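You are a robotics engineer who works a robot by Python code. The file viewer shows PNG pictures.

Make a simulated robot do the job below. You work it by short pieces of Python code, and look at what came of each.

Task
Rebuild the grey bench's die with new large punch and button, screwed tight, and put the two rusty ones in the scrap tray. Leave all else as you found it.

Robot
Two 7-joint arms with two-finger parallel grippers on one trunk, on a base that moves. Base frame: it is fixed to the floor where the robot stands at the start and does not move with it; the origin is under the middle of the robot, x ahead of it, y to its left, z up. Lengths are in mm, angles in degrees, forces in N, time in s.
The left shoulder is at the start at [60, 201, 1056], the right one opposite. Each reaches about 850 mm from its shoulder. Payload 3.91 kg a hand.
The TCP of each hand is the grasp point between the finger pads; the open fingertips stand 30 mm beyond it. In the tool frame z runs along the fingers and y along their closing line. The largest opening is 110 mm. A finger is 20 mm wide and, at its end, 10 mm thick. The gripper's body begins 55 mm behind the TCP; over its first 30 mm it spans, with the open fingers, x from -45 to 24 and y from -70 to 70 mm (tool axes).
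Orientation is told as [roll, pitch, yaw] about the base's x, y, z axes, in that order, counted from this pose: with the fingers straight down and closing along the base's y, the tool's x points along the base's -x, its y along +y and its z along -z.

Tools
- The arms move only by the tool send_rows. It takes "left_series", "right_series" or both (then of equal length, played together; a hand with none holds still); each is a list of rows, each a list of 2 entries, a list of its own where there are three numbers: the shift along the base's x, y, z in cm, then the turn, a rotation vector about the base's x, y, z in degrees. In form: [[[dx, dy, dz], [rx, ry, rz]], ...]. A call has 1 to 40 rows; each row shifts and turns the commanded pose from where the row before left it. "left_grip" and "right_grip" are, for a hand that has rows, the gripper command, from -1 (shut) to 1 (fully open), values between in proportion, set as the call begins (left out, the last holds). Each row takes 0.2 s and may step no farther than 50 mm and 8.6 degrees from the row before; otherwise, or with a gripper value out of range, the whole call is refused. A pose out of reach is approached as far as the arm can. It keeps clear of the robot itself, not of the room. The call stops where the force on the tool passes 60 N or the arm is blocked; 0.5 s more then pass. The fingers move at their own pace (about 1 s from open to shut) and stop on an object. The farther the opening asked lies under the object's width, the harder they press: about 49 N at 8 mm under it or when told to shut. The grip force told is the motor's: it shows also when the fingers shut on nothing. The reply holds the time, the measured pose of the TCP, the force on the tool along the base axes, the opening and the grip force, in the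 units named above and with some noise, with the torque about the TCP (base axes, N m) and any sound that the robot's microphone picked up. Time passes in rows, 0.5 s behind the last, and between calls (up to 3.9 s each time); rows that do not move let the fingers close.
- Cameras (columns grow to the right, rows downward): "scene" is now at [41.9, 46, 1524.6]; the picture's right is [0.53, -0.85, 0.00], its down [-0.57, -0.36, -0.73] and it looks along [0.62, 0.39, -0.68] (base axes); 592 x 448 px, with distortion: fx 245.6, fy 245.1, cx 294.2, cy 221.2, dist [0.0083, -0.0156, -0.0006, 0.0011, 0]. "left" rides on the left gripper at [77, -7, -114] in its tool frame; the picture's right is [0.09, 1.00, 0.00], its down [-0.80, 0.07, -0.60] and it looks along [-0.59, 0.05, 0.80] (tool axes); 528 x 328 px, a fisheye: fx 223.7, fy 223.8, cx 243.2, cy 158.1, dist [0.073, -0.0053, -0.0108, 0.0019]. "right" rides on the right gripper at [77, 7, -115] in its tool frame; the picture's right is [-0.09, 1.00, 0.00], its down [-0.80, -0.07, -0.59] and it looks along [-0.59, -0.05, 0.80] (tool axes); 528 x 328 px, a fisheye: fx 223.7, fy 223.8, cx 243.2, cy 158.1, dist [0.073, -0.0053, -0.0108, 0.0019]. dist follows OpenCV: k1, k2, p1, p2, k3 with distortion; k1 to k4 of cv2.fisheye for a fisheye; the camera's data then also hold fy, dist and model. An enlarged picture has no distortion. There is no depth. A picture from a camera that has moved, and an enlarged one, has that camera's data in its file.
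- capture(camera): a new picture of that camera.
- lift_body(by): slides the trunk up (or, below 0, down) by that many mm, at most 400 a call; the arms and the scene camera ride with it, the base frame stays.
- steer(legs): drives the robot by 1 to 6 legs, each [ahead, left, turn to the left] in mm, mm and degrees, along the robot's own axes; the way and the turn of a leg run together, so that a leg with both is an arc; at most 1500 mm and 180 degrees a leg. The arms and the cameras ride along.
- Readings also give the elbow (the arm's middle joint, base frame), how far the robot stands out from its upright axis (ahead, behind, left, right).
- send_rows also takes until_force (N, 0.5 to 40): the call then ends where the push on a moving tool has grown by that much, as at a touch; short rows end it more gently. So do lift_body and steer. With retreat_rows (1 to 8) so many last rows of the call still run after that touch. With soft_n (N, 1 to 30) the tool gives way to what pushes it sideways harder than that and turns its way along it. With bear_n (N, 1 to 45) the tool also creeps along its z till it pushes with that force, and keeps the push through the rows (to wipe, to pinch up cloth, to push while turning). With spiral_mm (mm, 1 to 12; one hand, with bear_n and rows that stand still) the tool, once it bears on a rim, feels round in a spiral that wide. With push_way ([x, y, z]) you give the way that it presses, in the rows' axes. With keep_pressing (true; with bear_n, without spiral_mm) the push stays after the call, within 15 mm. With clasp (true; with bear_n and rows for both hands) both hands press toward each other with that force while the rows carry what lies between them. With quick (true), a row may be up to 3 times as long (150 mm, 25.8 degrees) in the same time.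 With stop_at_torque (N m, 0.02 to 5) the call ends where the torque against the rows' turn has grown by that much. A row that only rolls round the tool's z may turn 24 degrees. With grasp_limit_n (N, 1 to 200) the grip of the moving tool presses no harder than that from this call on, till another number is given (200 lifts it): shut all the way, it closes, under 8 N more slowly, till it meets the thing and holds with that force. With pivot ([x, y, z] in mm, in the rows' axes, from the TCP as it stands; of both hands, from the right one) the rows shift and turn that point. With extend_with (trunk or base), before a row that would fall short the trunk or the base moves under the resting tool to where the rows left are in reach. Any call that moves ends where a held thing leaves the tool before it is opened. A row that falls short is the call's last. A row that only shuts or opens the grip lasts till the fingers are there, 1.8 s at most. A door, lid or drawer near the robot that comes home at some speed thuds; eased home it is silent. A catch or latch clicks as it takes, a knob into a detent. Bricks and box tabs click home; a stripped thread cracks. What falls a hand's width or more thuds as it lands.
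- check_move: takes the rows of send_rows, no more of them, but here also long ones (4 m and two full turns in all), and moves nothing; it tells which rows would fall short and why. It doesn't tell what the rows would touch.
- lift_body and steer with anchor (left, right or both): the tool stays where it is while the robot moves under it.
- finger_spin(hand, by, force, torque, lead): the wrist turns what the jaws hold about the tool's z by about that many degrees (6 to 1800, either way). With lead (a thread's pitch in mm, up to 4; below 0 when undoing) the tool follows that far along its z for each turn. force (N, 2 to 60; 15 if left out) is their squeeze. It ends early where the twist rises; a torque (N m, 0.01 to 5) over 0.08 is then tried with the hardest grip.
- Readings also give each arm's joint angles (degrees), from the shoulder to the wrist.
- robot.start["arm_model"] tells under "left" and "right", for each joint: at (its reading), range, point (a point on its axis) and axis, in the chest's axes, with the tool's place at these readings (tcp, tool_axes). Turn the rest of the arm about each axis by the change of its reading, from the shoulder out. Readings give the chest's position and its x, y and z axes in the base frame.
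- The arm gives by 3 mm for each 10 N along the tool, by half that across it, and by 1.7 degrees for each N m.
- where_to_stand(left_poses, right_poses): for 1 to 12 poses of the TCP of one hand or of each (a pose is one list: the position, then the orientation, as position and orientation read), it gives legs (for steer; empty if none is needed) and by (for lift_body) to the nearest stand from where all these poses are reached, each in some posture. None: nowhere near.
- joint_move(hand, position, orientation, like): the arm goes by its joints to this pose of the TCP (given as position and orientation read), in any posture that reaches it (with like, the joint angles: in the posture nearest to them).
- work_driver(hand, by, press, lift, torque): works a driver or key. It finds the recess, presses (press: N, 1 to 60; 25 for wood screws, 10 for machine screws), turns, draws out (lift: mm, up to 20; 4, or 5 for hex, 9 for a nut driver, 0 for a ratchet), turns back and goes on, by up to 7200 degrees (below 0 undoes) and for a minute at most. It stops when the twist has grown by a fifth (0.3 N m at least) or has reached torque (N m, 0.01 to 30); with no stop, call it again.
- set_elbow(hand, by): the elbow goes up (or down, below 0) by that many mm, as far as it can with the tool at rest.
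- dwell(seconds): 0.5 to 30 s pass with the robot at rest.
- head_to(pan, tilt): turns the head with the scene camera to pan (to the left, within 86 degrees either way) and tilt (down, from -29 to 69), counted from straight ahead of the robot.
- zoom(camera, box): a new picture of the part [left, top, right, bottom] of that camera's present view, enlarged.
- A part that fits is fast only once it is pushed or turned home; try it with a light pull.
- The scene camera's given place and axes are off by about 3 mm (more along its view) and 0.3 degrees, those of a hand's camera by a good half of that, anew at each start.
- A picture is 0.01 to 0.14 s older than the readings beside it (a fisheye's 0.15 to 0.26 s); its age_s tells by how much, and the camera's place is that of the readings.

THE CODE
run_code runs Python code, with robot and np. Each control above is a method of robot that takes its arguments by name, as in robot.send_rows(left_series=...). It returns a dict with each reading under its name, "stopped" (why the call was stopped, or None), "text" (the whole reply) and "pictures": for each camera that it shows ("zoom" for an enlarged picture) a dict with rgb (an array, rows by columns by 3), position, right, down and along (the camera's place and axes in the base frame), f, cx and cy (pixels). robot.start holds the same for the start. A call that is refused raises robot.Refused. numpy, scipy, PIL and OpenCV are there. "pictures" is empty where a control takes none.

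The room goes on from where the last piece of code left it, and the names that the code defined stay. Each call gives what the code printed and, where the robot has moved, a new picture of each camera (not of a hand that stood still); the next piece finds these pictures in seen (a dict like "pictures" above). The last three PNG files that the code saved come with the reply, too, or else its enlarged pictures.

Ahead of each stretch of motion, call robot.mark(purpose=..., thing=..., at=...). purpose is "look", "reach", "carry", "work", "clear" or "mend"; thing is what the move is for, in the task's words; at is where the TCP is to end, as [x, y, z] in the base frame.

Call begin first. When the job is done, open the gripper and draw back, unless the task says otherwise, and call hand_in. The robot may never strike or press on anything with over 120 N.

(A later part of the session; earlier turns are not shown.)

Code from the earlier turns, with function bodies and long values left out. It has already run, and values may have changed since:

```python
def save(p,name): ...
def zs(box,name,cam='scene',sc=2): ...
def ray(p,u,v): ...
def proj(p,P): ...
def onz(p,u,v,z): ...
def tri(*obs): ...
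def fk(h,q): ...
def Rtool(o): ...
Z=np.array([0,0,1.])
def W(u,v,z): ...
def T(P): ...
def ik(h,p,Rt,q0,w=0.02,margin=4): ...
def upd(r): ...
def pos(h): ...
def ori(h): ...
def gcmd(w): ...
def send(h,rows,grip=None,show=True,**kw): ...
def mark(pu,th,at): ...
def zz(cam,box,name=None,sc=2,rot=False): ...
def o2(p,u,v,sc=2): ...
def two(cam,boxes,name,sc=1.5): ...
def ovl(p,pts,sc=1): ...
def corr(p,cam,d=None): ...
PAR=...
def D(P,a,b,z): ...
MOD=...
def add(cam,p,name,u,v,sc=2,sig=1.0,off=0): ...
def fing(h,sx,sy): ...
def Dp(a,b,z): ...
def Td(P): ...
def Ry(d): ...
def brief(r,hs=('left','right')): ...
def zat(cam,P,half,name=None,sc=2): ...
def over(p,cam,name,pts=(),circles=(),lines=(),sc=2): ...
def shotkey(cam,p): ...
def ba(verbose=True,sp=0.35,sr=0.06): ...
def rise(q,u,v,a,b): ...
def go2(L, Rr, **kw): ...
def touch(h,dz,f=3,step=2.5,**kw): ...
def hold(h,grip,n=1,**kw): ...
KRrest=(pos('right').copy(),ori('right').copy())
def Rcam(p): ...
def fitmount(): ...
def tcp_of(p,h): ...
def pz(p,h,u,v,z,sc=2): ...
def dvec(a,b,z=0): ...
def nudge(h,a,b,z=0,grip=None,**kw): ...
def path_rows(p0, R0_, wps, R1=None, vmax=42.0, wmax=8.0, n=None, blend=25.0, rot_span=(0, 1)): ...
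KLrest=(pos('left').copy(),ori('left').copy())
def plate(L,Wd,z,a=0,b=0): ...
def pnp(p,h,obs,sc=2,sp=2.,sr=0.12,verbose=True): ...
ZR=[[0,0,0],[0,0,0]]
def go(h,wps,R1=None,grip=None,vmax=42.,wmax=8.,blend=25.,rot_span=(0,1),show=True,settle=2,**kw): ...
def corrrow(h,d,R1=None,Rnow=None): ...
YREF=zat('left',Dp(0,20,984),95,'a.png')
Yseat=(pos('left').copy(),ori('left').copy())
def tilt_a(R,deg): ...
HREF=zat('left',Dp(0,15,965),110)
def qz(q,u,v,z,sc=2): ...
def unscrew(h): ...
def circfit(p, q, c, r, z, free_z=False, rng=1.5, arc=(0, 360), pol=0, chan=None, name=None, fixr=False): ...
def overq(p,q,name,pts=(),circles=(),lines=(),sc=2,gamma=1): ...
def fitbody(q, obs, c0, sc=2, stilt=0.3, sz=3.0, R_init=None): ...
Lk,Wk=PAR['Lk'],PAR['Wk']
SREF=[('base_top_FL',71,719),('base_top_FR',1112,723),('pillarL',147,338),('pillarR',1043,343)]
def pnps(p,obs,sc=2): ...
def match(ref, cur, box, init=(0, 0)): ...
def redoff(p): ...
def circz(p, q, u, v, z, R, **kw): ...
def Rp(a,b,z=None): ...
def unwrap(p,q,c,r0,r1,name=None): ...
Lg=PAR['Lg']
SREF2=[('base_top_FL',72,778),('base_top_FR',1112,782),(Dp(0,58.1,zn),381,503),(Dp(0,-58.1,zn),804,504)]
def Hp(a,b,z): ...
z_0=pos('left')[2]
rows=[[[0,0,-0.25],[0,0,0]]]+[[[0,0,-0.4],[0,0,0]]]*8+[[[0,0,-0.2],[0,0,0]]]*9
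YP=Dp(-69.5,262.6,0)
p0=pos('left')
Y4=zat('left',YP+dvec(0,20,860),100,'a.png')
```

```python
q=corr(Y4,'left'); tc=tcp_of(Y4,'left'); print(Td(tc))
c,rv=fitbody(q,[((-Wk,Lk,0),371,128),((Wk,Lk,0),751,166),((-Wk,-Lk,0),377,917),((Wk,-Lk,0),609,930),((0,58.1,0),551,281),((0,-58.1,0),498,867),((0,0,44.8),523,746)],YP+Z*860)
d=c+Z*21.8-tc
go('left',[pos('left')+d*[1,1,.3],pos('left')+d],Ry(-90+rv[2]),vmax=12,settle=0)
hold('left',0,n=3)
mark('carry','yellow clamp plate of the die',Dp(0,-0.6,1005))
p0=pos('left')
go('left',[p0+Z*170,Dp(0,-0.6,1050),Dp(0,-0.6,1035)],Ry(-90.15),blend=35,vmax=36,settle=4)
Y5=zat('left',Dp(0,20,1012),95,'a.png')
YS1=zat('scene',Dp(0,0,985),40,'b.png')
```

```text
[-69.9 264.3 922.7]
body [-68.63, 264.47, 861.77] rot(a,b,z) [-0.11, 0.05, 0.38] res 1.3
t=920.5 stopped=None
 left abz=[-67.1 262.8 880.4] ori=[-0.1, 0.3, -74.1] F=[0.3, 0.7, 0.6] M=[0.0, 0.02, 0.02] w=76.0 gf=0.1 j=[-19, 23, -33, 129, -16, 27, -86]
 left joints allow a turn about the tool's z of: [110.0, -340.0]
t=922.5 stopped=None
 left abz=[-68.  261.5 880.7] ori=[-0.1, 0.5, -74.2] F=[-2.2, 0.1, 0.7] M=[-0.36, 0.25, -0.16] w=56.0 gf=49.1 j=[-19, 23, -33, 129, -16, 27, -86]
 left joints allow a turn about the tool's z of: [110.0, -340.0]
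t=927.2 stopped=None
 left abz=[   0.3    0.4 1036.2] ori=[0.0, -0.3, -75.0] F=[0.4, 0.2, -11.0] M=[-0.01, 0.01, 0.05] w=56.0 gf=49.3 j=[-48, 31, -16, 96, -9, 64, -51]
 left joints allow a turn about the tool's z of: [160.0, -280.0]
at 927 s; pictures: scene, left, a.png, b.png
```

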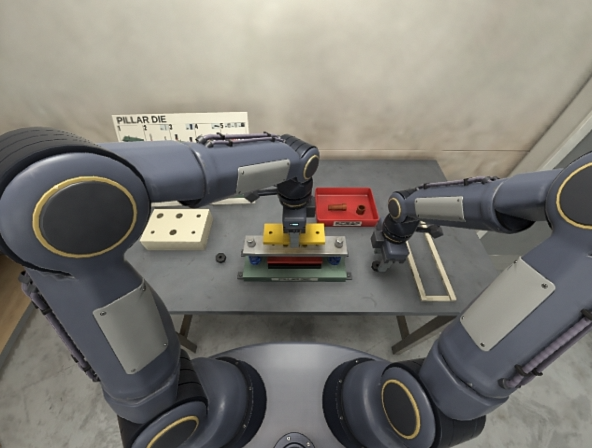

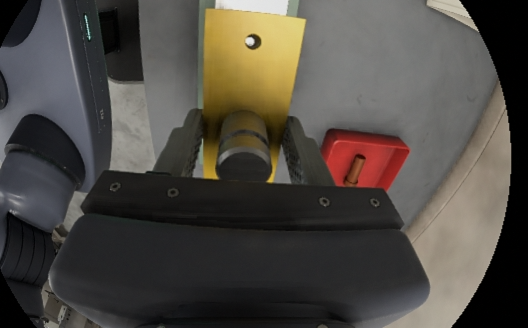

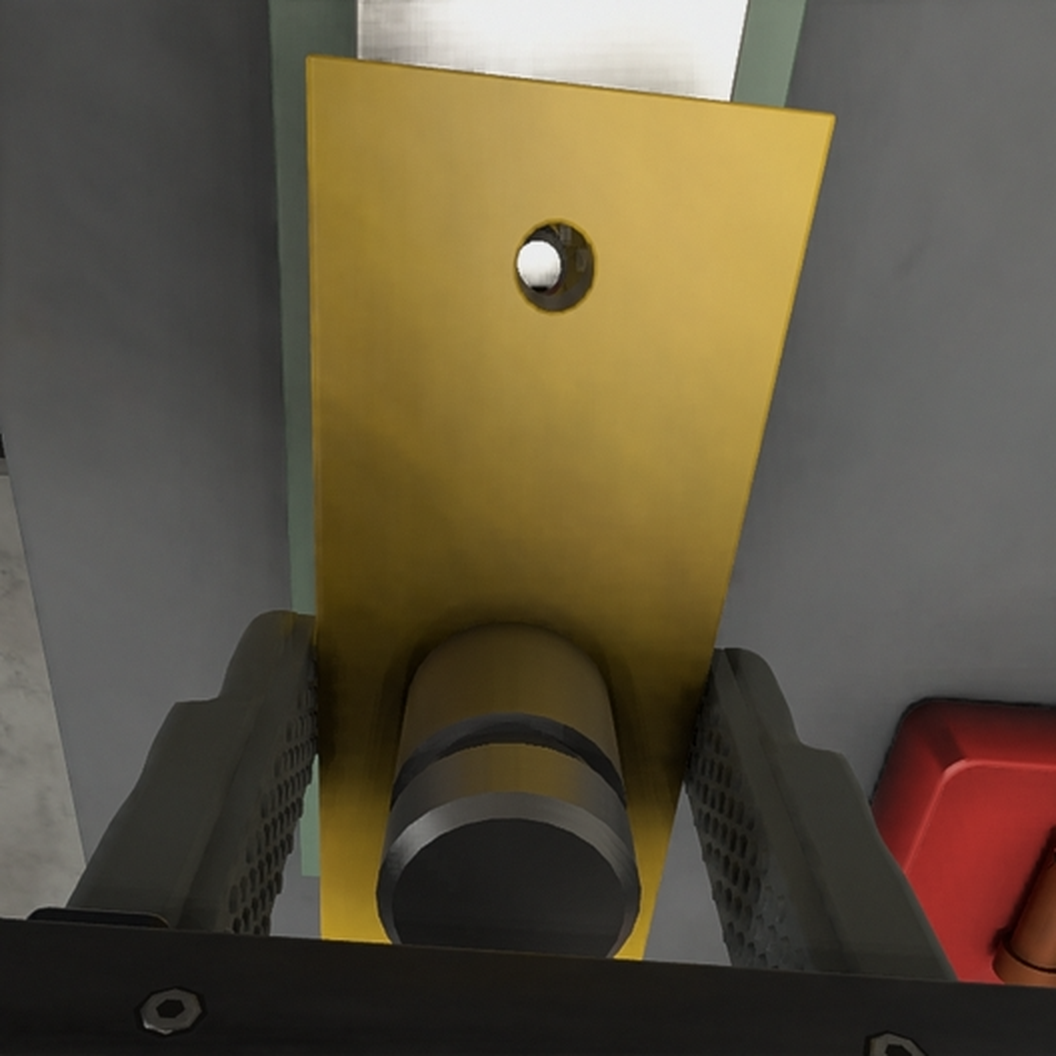

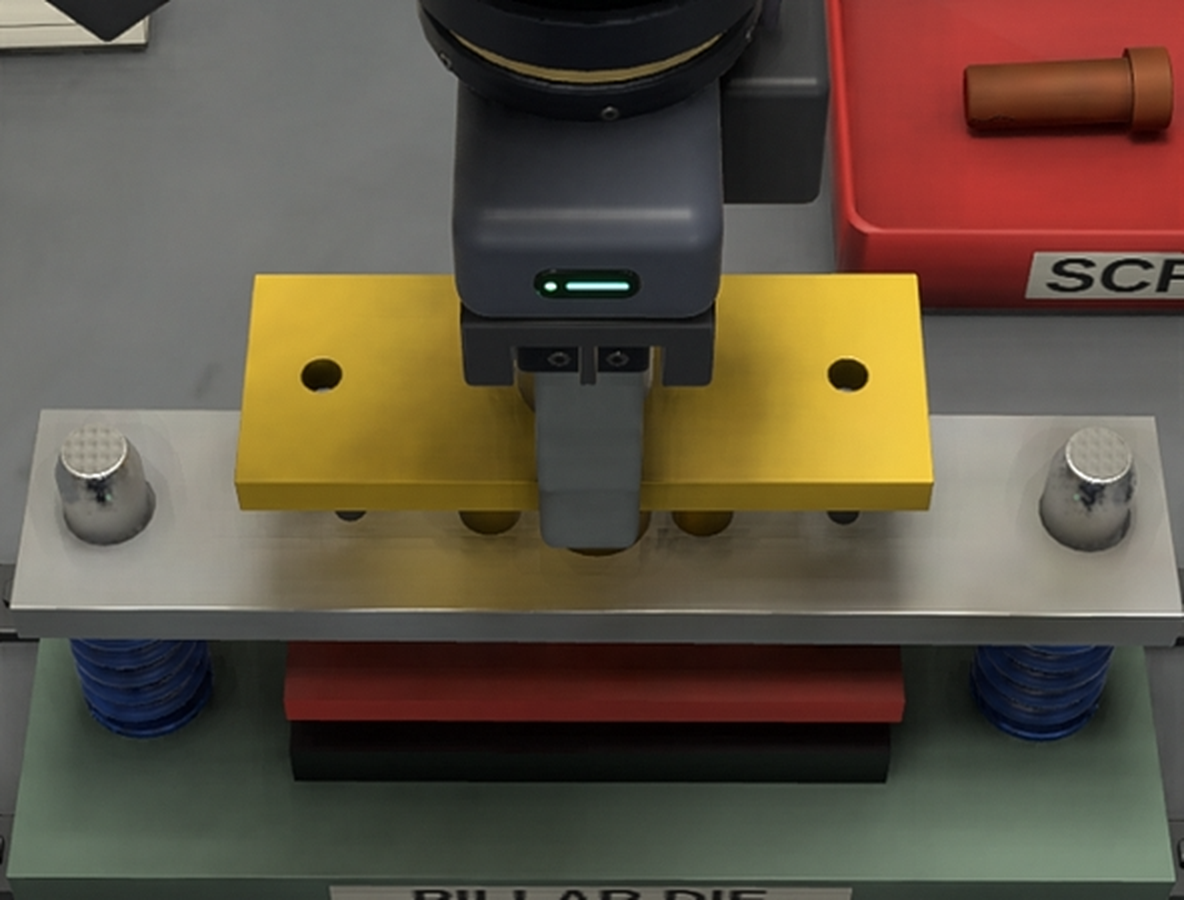

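```python
import inspect
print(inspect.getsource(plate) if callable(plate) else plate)
print('YREF',YREF,'Yseat',Yseat, 'YP',YP if not isinstance(YP,dict) else list(YP.keys()))
print('SREF',SREF,'\nSREF2',SREF2)
print('HREF',HREF)
print(list(MOD.keys()))
YS2=zat('scene',Dp(0,0,985),42,'ys2.png')
Y6=zat('left',Dp(0,0,990),150,'y6.png')
```

```text
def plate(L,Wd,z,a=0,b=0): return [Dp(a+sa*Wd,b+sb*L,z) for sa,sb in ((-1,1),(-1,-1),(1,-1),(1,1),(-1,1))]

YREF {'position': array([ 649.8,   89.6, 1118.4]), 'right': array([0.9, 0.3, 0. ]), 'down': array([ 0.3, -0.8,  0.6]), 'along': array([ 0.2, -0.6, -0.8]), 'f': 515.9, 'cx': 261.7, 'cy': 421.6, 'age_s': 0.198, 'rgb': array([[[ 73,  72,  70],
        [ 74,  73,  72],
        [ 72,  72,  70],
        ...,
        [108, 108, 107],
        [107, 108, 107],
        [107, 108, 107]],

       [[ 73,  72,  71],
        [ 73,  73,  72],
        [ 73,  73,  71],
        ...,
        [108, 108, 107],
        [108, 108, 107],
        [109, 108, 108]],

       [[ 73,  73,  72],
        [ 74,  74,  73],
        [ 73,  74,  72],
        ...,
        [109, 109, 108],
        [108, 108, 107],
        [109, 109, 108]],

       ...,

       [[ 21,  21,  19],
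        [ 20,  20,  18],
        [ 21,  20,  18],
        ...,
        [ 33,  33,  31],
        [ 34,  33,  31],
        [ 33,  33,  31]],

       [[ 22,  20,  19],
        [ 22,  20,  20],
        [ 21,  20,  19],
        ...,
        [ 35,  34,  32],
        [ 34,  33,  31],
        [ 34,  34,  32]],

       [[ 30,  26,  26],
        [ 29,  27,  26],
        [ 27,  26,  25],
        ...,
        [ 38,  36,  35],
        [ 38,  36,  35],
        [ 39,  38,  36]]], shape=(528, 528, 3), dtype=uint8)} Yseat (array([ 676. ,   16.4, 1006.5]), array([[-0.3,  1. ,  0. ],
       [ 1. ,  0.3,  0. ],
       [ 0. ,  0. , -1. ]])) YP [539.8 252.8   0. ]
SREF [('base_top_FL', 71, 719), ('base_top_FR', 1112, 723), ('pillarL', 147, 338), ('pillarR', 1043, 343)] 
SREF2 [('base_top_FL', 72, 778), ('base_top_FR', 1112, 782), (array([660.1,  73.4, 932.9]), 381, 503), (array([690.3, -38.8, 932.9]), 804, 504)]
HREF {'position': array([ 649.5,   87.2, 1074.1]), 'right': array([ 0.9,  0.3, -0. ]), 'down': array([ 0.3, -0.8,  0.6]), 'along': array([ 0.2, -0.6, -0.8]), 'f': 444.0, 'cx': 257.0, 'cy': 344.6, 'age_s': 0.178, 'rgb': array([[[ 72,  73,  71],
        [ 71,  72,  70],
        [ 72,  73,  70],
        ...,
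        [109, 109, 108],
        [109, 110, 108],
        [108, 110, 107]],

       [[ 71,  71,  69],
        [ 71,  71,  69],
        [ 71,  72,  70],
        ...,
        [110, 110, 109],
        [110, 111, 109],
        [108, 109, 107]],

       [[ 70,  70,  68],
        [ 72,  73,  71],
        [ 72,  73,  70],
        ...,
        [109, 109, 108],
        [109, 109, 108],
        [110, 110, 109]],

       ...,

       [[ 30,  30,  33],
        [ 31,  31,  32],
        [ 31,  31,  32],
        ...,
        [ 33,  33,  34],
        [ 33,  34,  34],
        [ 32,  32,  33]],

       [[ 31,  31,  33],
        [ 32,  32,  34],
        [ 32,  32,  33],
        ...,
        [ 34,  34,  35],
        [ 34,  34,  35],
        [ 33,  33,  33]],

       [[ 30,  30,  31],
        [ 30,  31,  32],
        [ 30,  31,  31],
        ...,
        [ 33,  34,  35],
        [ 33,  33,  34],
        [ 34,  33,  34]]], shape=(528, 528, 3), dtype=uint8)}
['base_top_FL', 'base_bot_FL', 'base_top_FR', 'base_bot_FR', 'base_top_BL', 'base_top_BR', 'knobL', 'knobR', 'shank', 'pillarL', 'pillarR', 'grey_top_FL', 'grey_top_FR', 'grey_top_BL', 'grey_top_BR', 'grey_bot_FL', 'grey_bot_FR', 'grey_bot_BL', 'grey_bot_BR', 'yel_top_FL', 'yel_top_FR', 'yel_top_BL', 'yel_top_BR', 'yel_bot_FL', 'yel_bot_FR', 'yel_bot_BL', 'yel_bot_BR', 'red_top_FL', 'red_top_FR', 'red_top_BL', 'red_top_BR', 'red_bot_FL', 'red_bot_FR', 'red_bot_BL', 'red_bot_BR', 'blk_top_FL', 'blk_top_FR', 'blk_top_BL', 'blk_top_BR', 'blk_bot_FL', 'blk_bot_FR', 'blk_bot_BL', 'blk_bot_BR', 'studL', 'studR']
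at 927 s; pictures: ys2.png, y6.png
```

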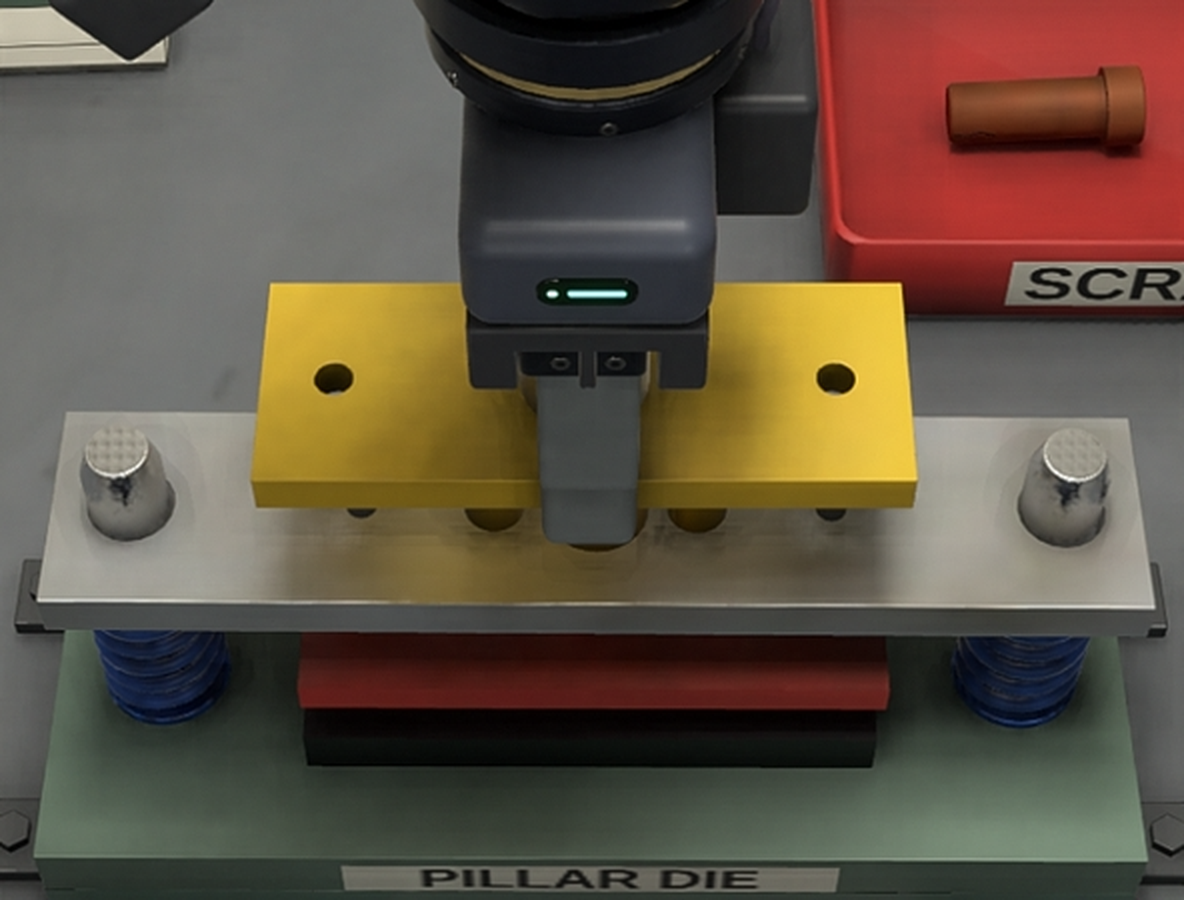

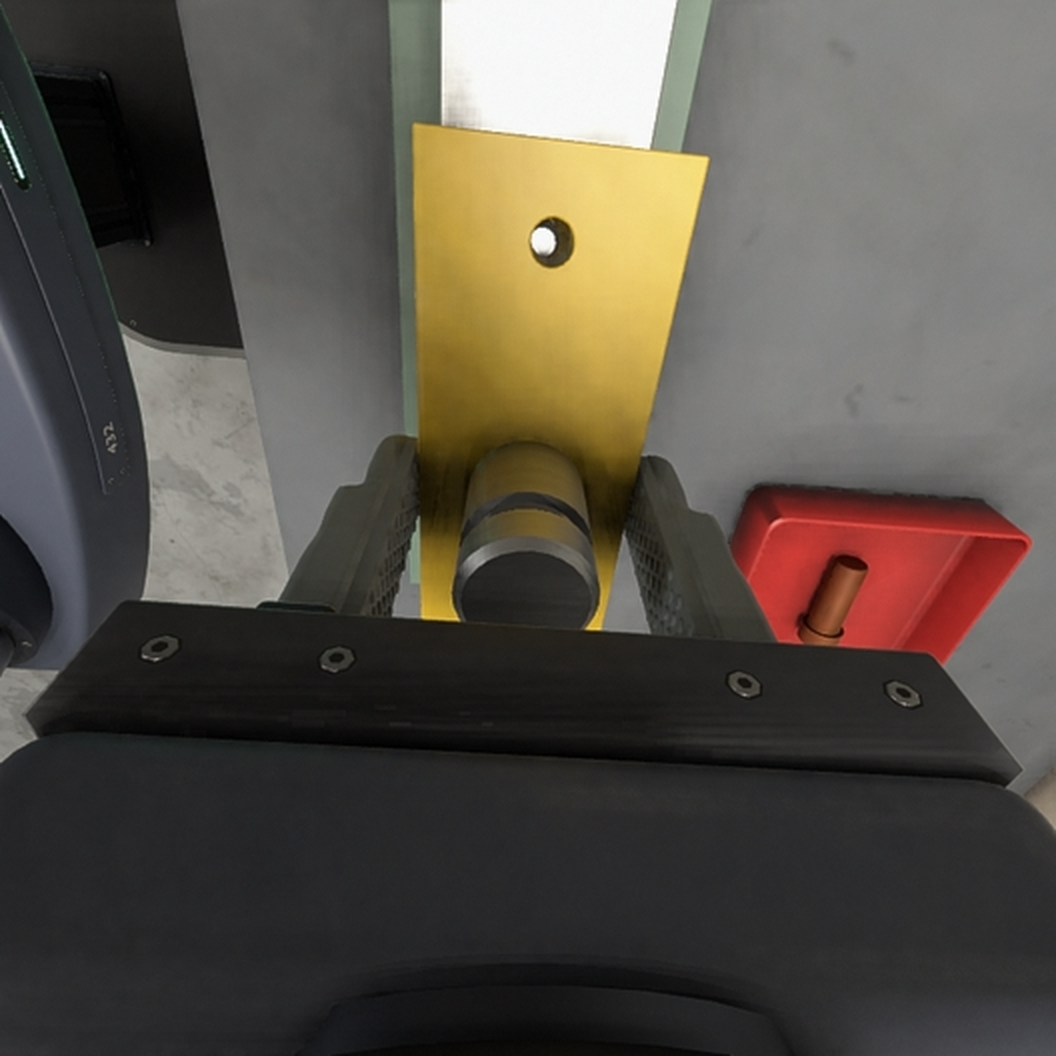

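```python
z6=PAR['z6']
sref=[(Hp(Wk,Lg,z6),67,412),(Hp(Wk,-Lg,z6),1128,419),(Hp(-Wk,Lg,z6),38,601),(Hp(-Wk,-Lg,z6),1153,607),('pillarL',117,451),('pillarR',1075,455),('base_top_FL',34,856),('base_top_FR',1147,861)]
q=pnps(YS2,sref)
yob=[((Wk,Lk,0),271,283),((Wk,-Lk,0),901,284),((-Wk,Lk,0),251,480),((-Wk,-Lk,0),916,481),((0,58.1,0),334,378.5),((0,-58.1,0),836,379),((-Wk,Lk,-11.3),255,507),((-Wk,-Lk,-11.3),915,507)]
c,rv=fitbody(q,yob,Dp(0,0,1015),sz=3)
c,rv=fitbody(q,yob,Dp(0,0,1015),sz=0.3)
q1=pnps(YS1,[(Hp(Wk,Lg,z6),41,410),(Hp(Wk,-Lg,z6),1155,417),(Hp(-Wk,Lg,z6),9,608),('pillarL',93,451),('pillarR',1098,455)])
c1,rv1=fitbody(q1,[((Wk,Lk,0),255,275),((Wk,-Lk,0),916,274),((-Wk,Lk,0),234,482),((-Wk,-Lk,0),933,482),((0,58.1,0),321,375),((0,-58.1,0),848,375)],Dp(0,0,1015),sz=3)
ql=corr(Y6,'left')
print('left cam',Td(ql['position']), 'tcp', Td(tcp_of(Y6,'left')))
for nm,(u,v,z) in dict(FL=(413,124,1014),BL=(710,156,1014),hole=(552,241,1014),stud=(543,241,996.4),hF=(441,10,z6),hF2=(442,120,z6),hB=(674,10,z6),hB2=(652,145,z6)).items():
    print(nm,Td(qz(ql,u,v,z)))
Y7=zat('left',Dp(0,58,1005),22,'y7.png')
```

```text
scene fit [-0.7, -0.3, -0.97, 0.02, 0.02, -0.05] 2.3
body [0.24, 2.28, 1015.04] rot(a,b,z) [-0.23, -0.1, 0.03] res 1.8
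body [0.26, 2.28, 1015.01] rot(a,b,z) [-0.23, -0.1, 0.03] res 1.8
scene fit [-0.36, -0.14, 0.17, 0.02, -0.01, -0.02] 1.0
body [0.95, 2.41, 1014.07] rot(a,b,z) [-0.25, -0.23, 0.08] res 0.9
left cam [  -7.8   77.4 1148.5] tcp [  -0.4    1.7 1036.3]
FL [ -28.1   77.  1014. ]
BL [  28.    77.2 1014. ]
hole [  -0.3   60.4 1014. ]
stud [ -1.4  58.  996.4]
hF [-29.   99.  960.4]
hF2 [-28.7  78.4 960.4]
hB [ 25.8 103.9 960.4]
hB2 [ 26.3  78.  960.4]
at 927 s; pictures: y7.png
```

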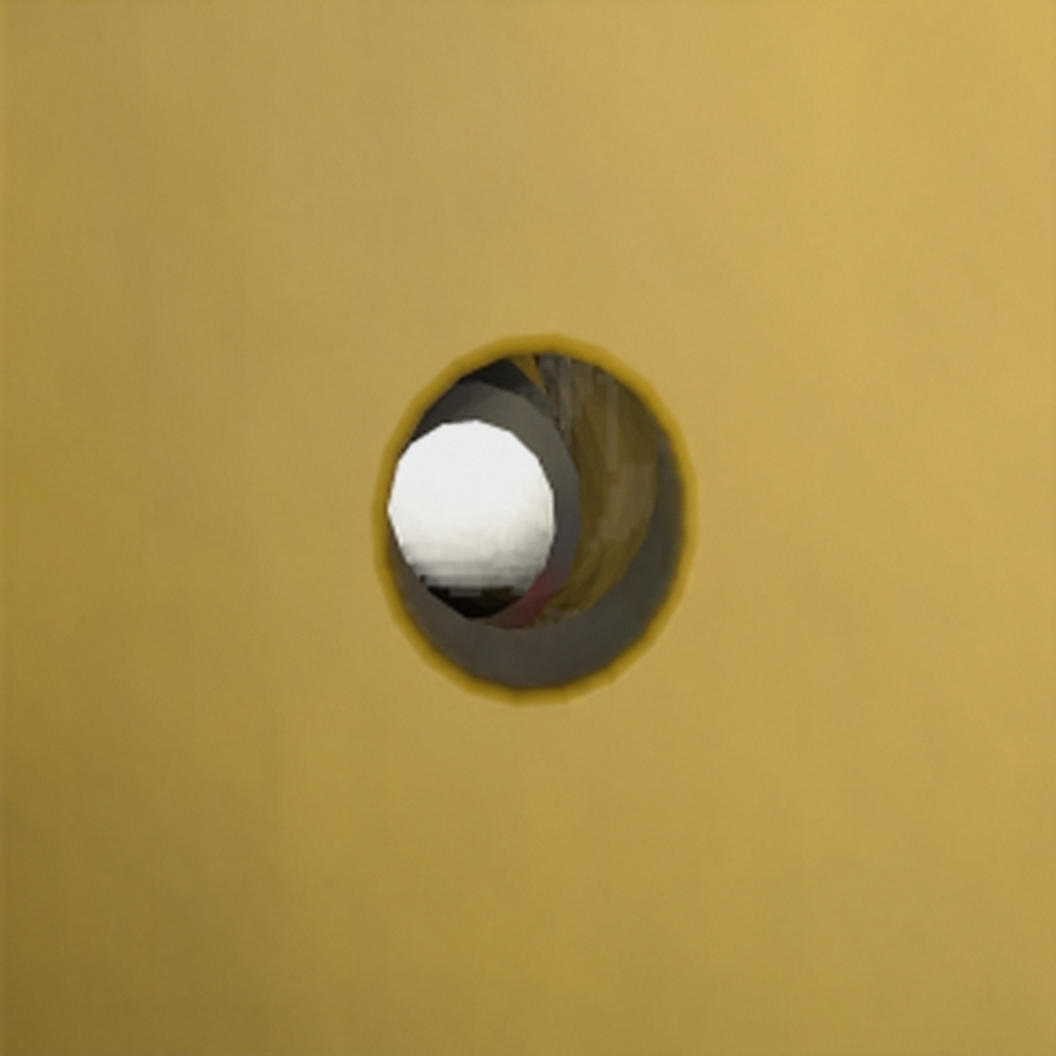

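```python
mark('carry','yellow top plate',Dp(-0.8,-2.3,1005))
d=dvec(-1.1,-2.7,-3.5)
rows=[[[d[0]/10,d[1]/10,d[2]/10],[0,0,-0.2]],ZR,ZR]
r=send('left',rows)
Y7=zat('left',Dp(0,58,1003),22,'y7.png')
YS2=zat('scene',Dp(0,0,985),42,'ys2.png')
```

```text
t=927.9 stopped=None
 left abz=[  -1.2   -2.5 1031.1] ori=[0.2, -0.3, -75.5] F=[-0.1, -0.8, -10.0] M=[-0.01, 0.01, -0.01] w=56.0 gf=49.1 j=[-48, 31, -15, 96, -9, 64, -51]
 left joints allow a turn about the tool's z of: [160.0, -280.0]
at 928 s; pictures: scene, left, y7.png, ys2.png
```

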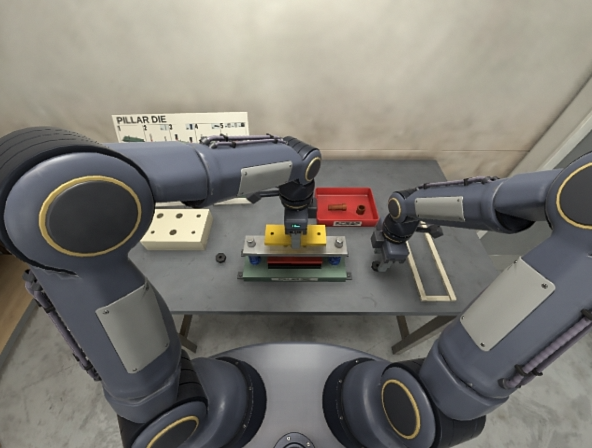

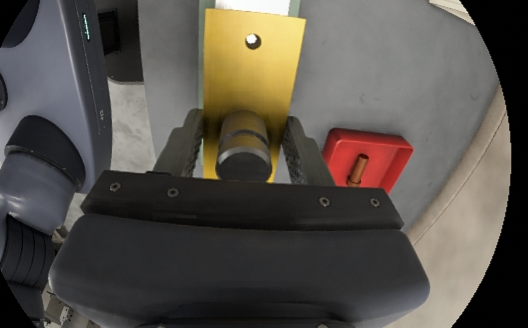

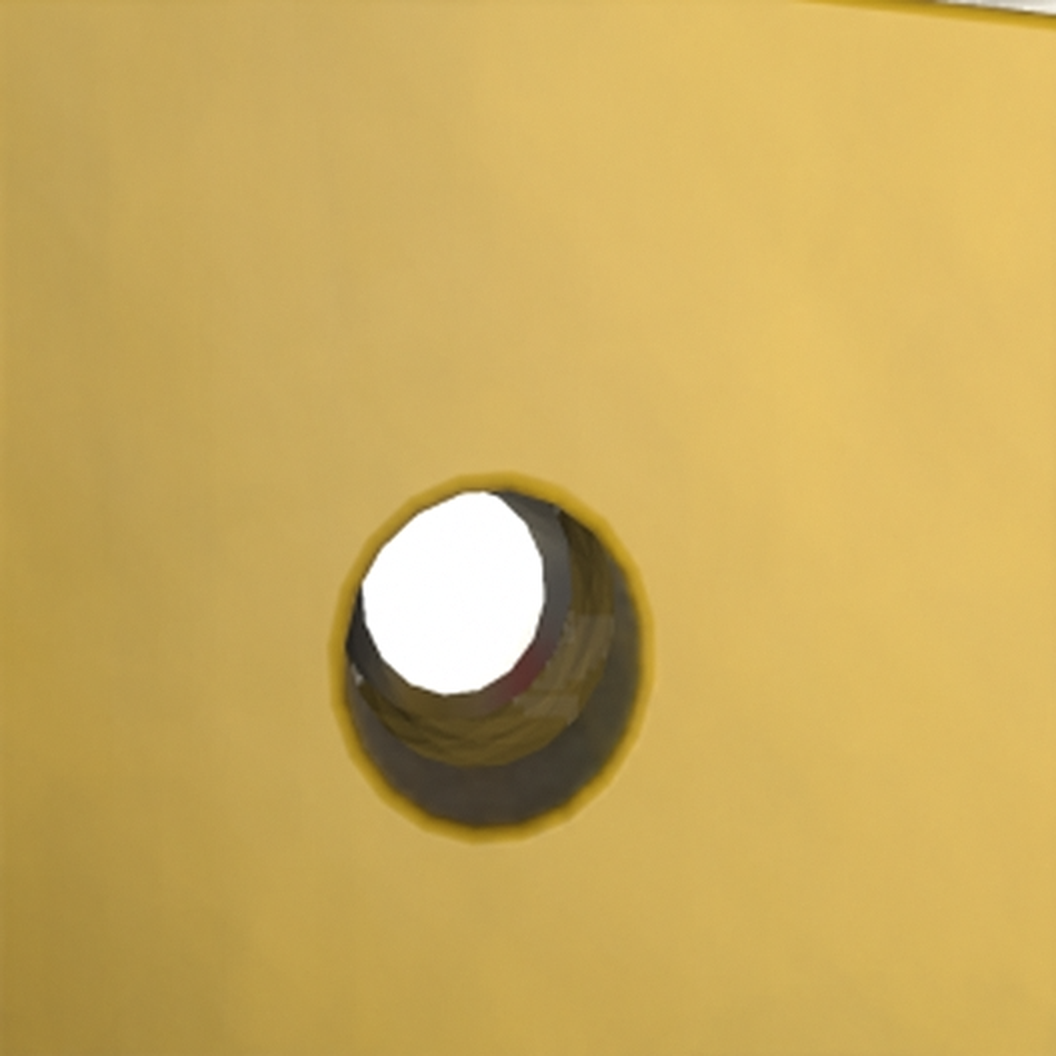

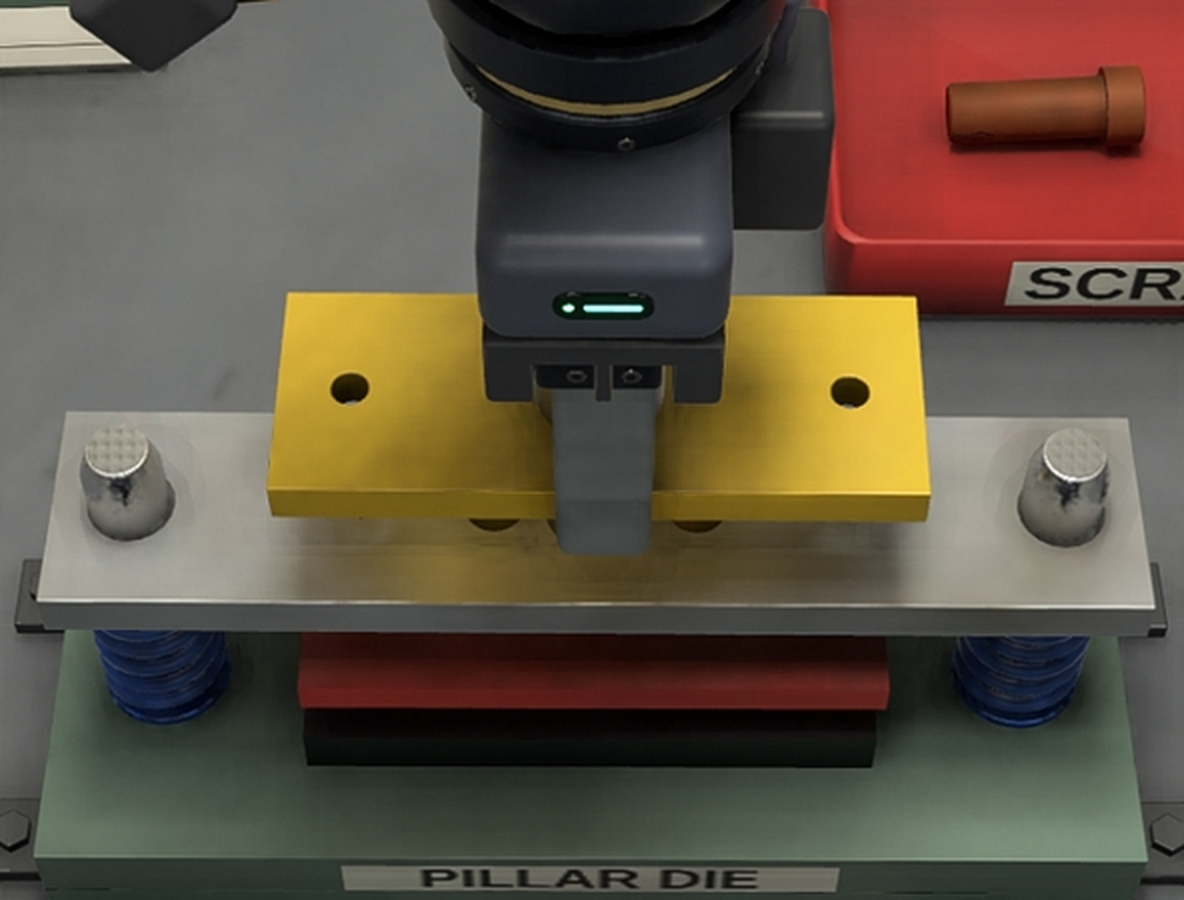

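```python
q=pnps(YS2,sref)
yob=[((Wk,Lk,0),288,293),((Wk,-Lk,0),916,297),((-Wk,Lk,0),268,489),((-Wk,-Lk,0),930,494),((0,58.1,0),349.5,388),((0,-58.1,0),850,392),((-Wk,Lk,-11.3),272,516),((-Wk,-Lk,-11.3),928,521)]
c,rv=fitbody(q,yob,Dp(0,0,1010),sz=1)
ql=corr(Y7,'left')
print(Td(qz(ql,493,658,1010)),Td(qz(ql,453,592,996.4)))
```

```text
scene fit [-0.7, -0.24, -0.96, 0.02, 0.02, -0.05] 2.3
body [-0.08, -1.3, 1010.89] rot(a,b,z) [-0.21, -0.12, -0.38] res 1.3
[  -0.9   56.2 1010. ] [ -1.6  56.2 996.4]
at 928 s; pictures: none, as the robot has not moved
```

```python
d=dvec(-0.2,0.4,-2)
rows=[[[d[0]/10,d[1]/10,d[2]/10],[0,0,0.1]]]+[[[0,0,-0.3],[0,0,0]]]*7+[[[0,0,-0.15],[0,0,0]]]*5
r=send('left',rows,until_force=8)
YS2=zat('scene',Dp(0,0,975),42,'ys2.png')
Y7=zat('left',Dp(0,30,985),80,'y7.png')
```

```text
t=931.3 stopped=stopped in row 13 (left hand): the force on the tool changed by as much as was asked; the commanded pose now lies on the row's line, as far along as the tool got
 left abz=[  -1.5   -2.8 1004.2] ori=[0.2, 0.1, -75.1] F=[1.3, 3.1, -9.9] M=[0.05, -0.02, 0.1] w=56.0 gf=48.5 j=[-47, 33, -15, 99, -9, 59, -50]
 left joints allow a turn about the tool's z of: [160.0, -280.0] | stopped in row 13 (left hand): the force on the tool changed by as much as was asked; the commanded pose now lies on the row's line, as far along as the tool got
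at 931 s; pictures: scene, left, ys2.png, y7.png
```

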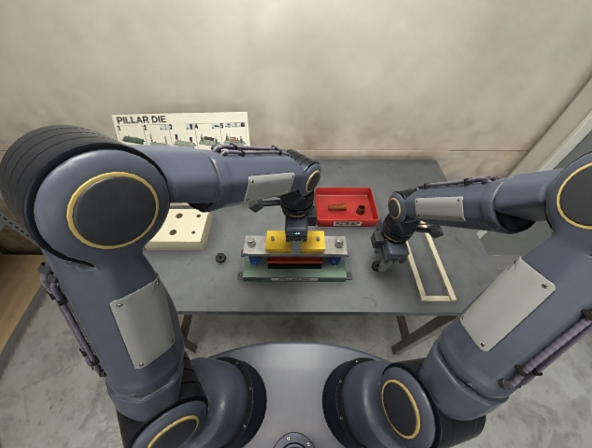

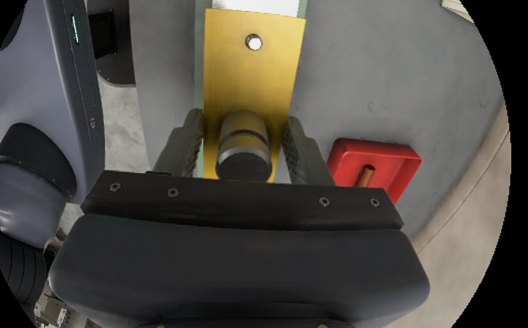

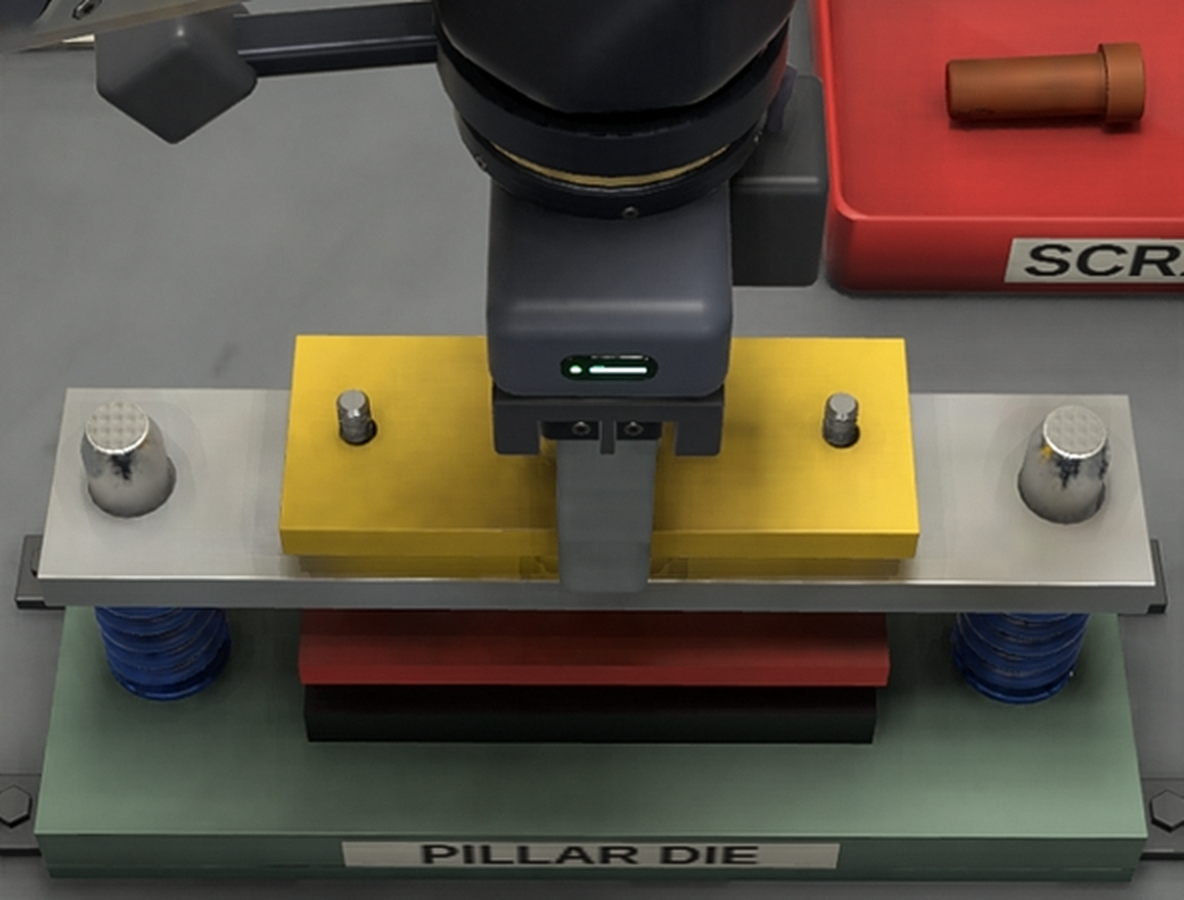

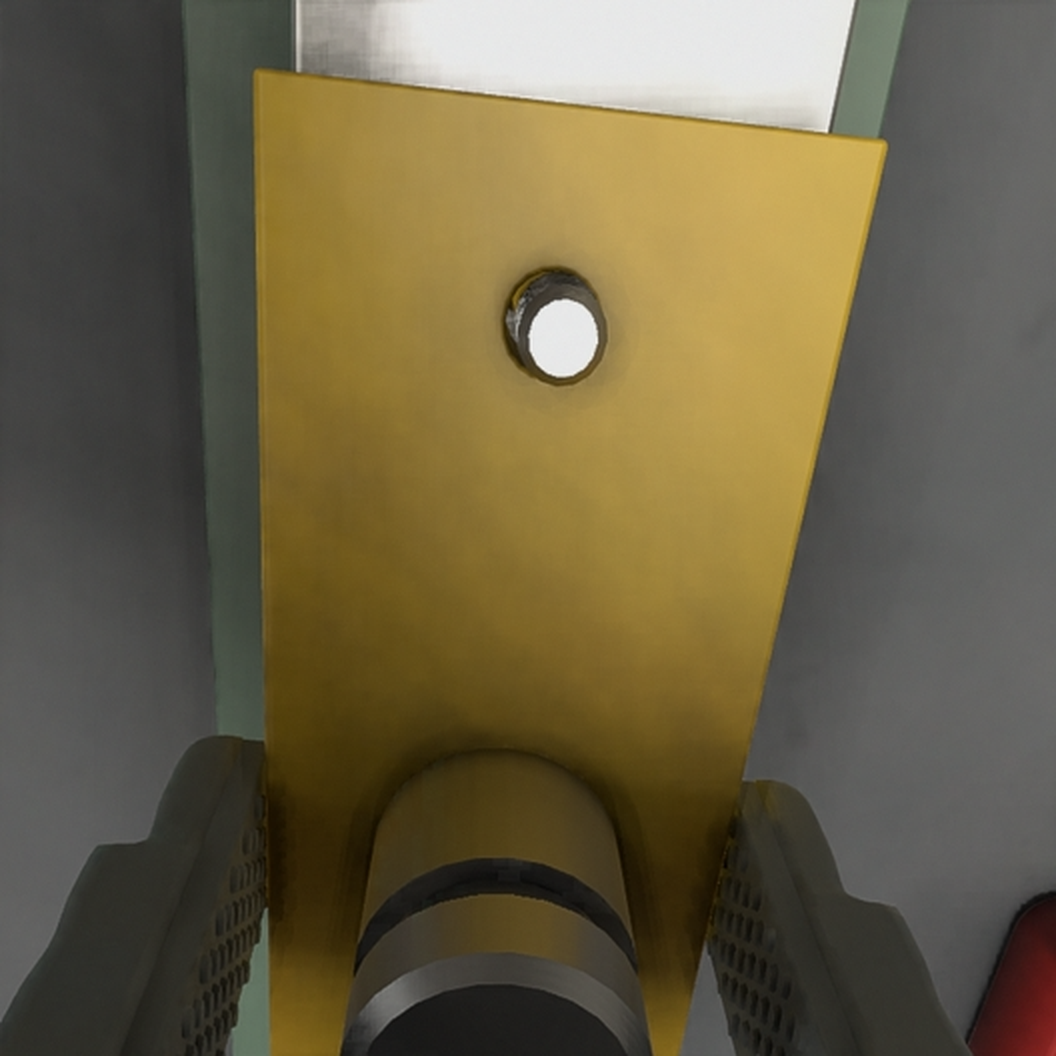

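```python
d=dvec(0.2,0.5,-0.5)
rows=[[[d[0]/10,d[1]/10,d[2]/10],[0,0,0]]]+[[[0,0,-0.05],[0,0,0]]]*5+[ZR]*2
r=send('left',rows)
YS2=zat('scene',Dp(0,0,975),42,'ys2.png')
```

```text
t=933.0 stopped=None
 left abz=[  -1.5   -2.8 1004.1] ori=[0.2, 0.1, -75.1] F=[3.4, -0.3, -2.2] M=[0.11, -0.01, 0.1] w=56.0 gf=49.1 j=[-47, 33, -15, 99, -9, 59, -50]
 left joints allow a turn about the tool's z of: [160.0, -280.0]
at 933 s; pictures: scene, ys2.png
```

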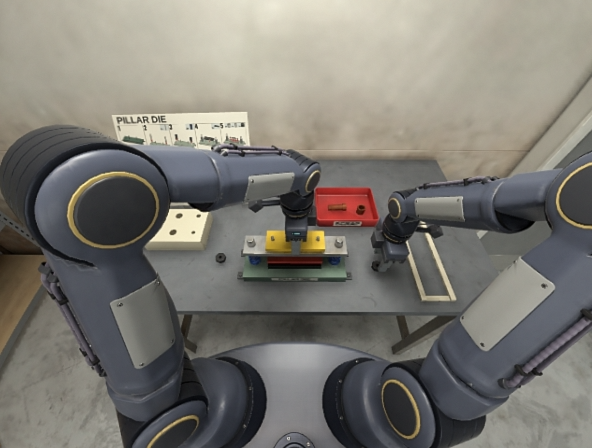

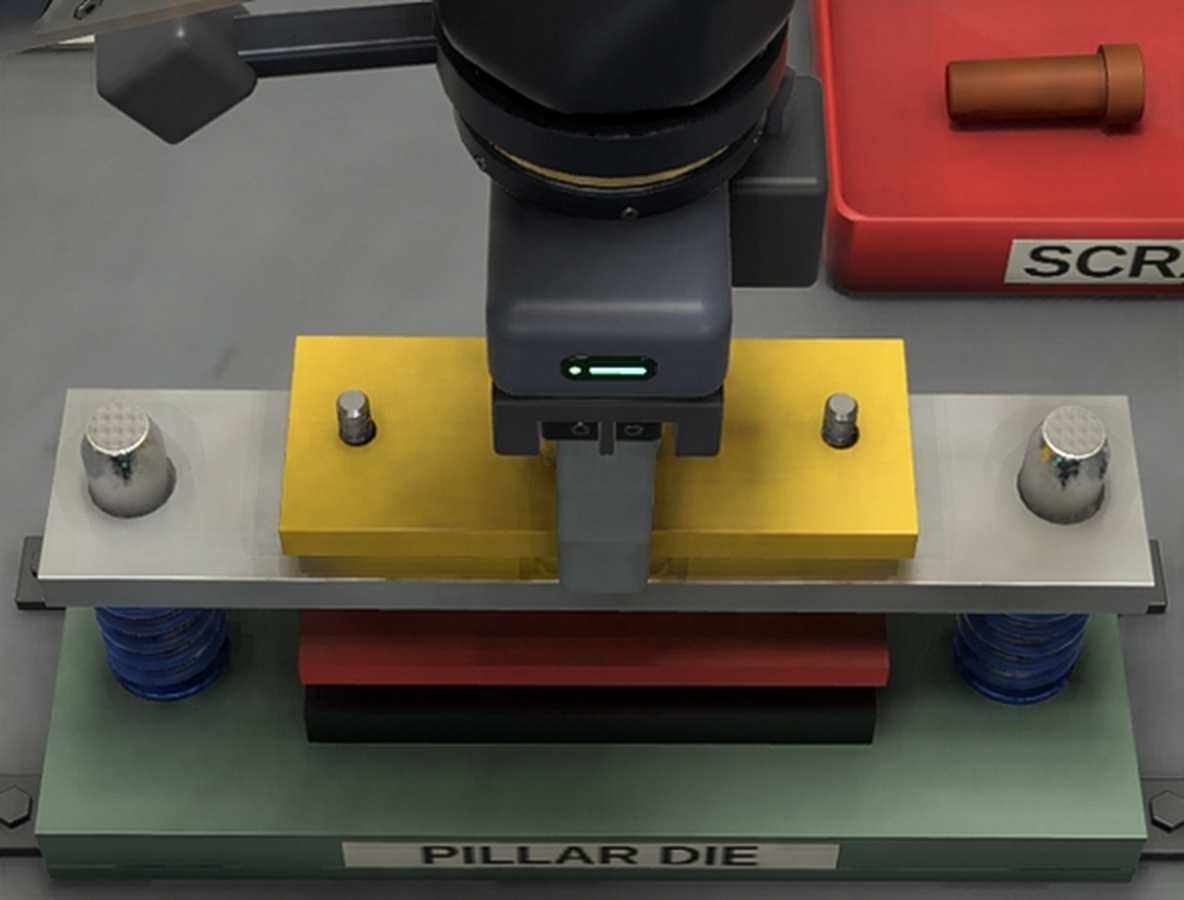

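```python
print(Td(KRrest[0]) if isinstance(KRrest,tuple) else Td(KRrest), Td(KLrest[0]) if isinstance(KLrest,tuple) else Td(KLrest))
K1=zat('right',Dp(-11,-241,865),45,'k1.png')
K2=zat('scene',Dp(14,221,862),14,'k2.png')
K3=zat('scene',Dp(-11,-241,875),20,'k3.png')
print(Td(pos('right')),Td(tcp_of(K1,'right')))
```

```text
[ -11.2 -240.4  882.7] [ 14.  220.8 884.8]
[  -9.9 -239.5  923.6] [ -11.8 -240.9  925.2]
at 933 s; pictures: k1.png, k2.png, k3.png
```

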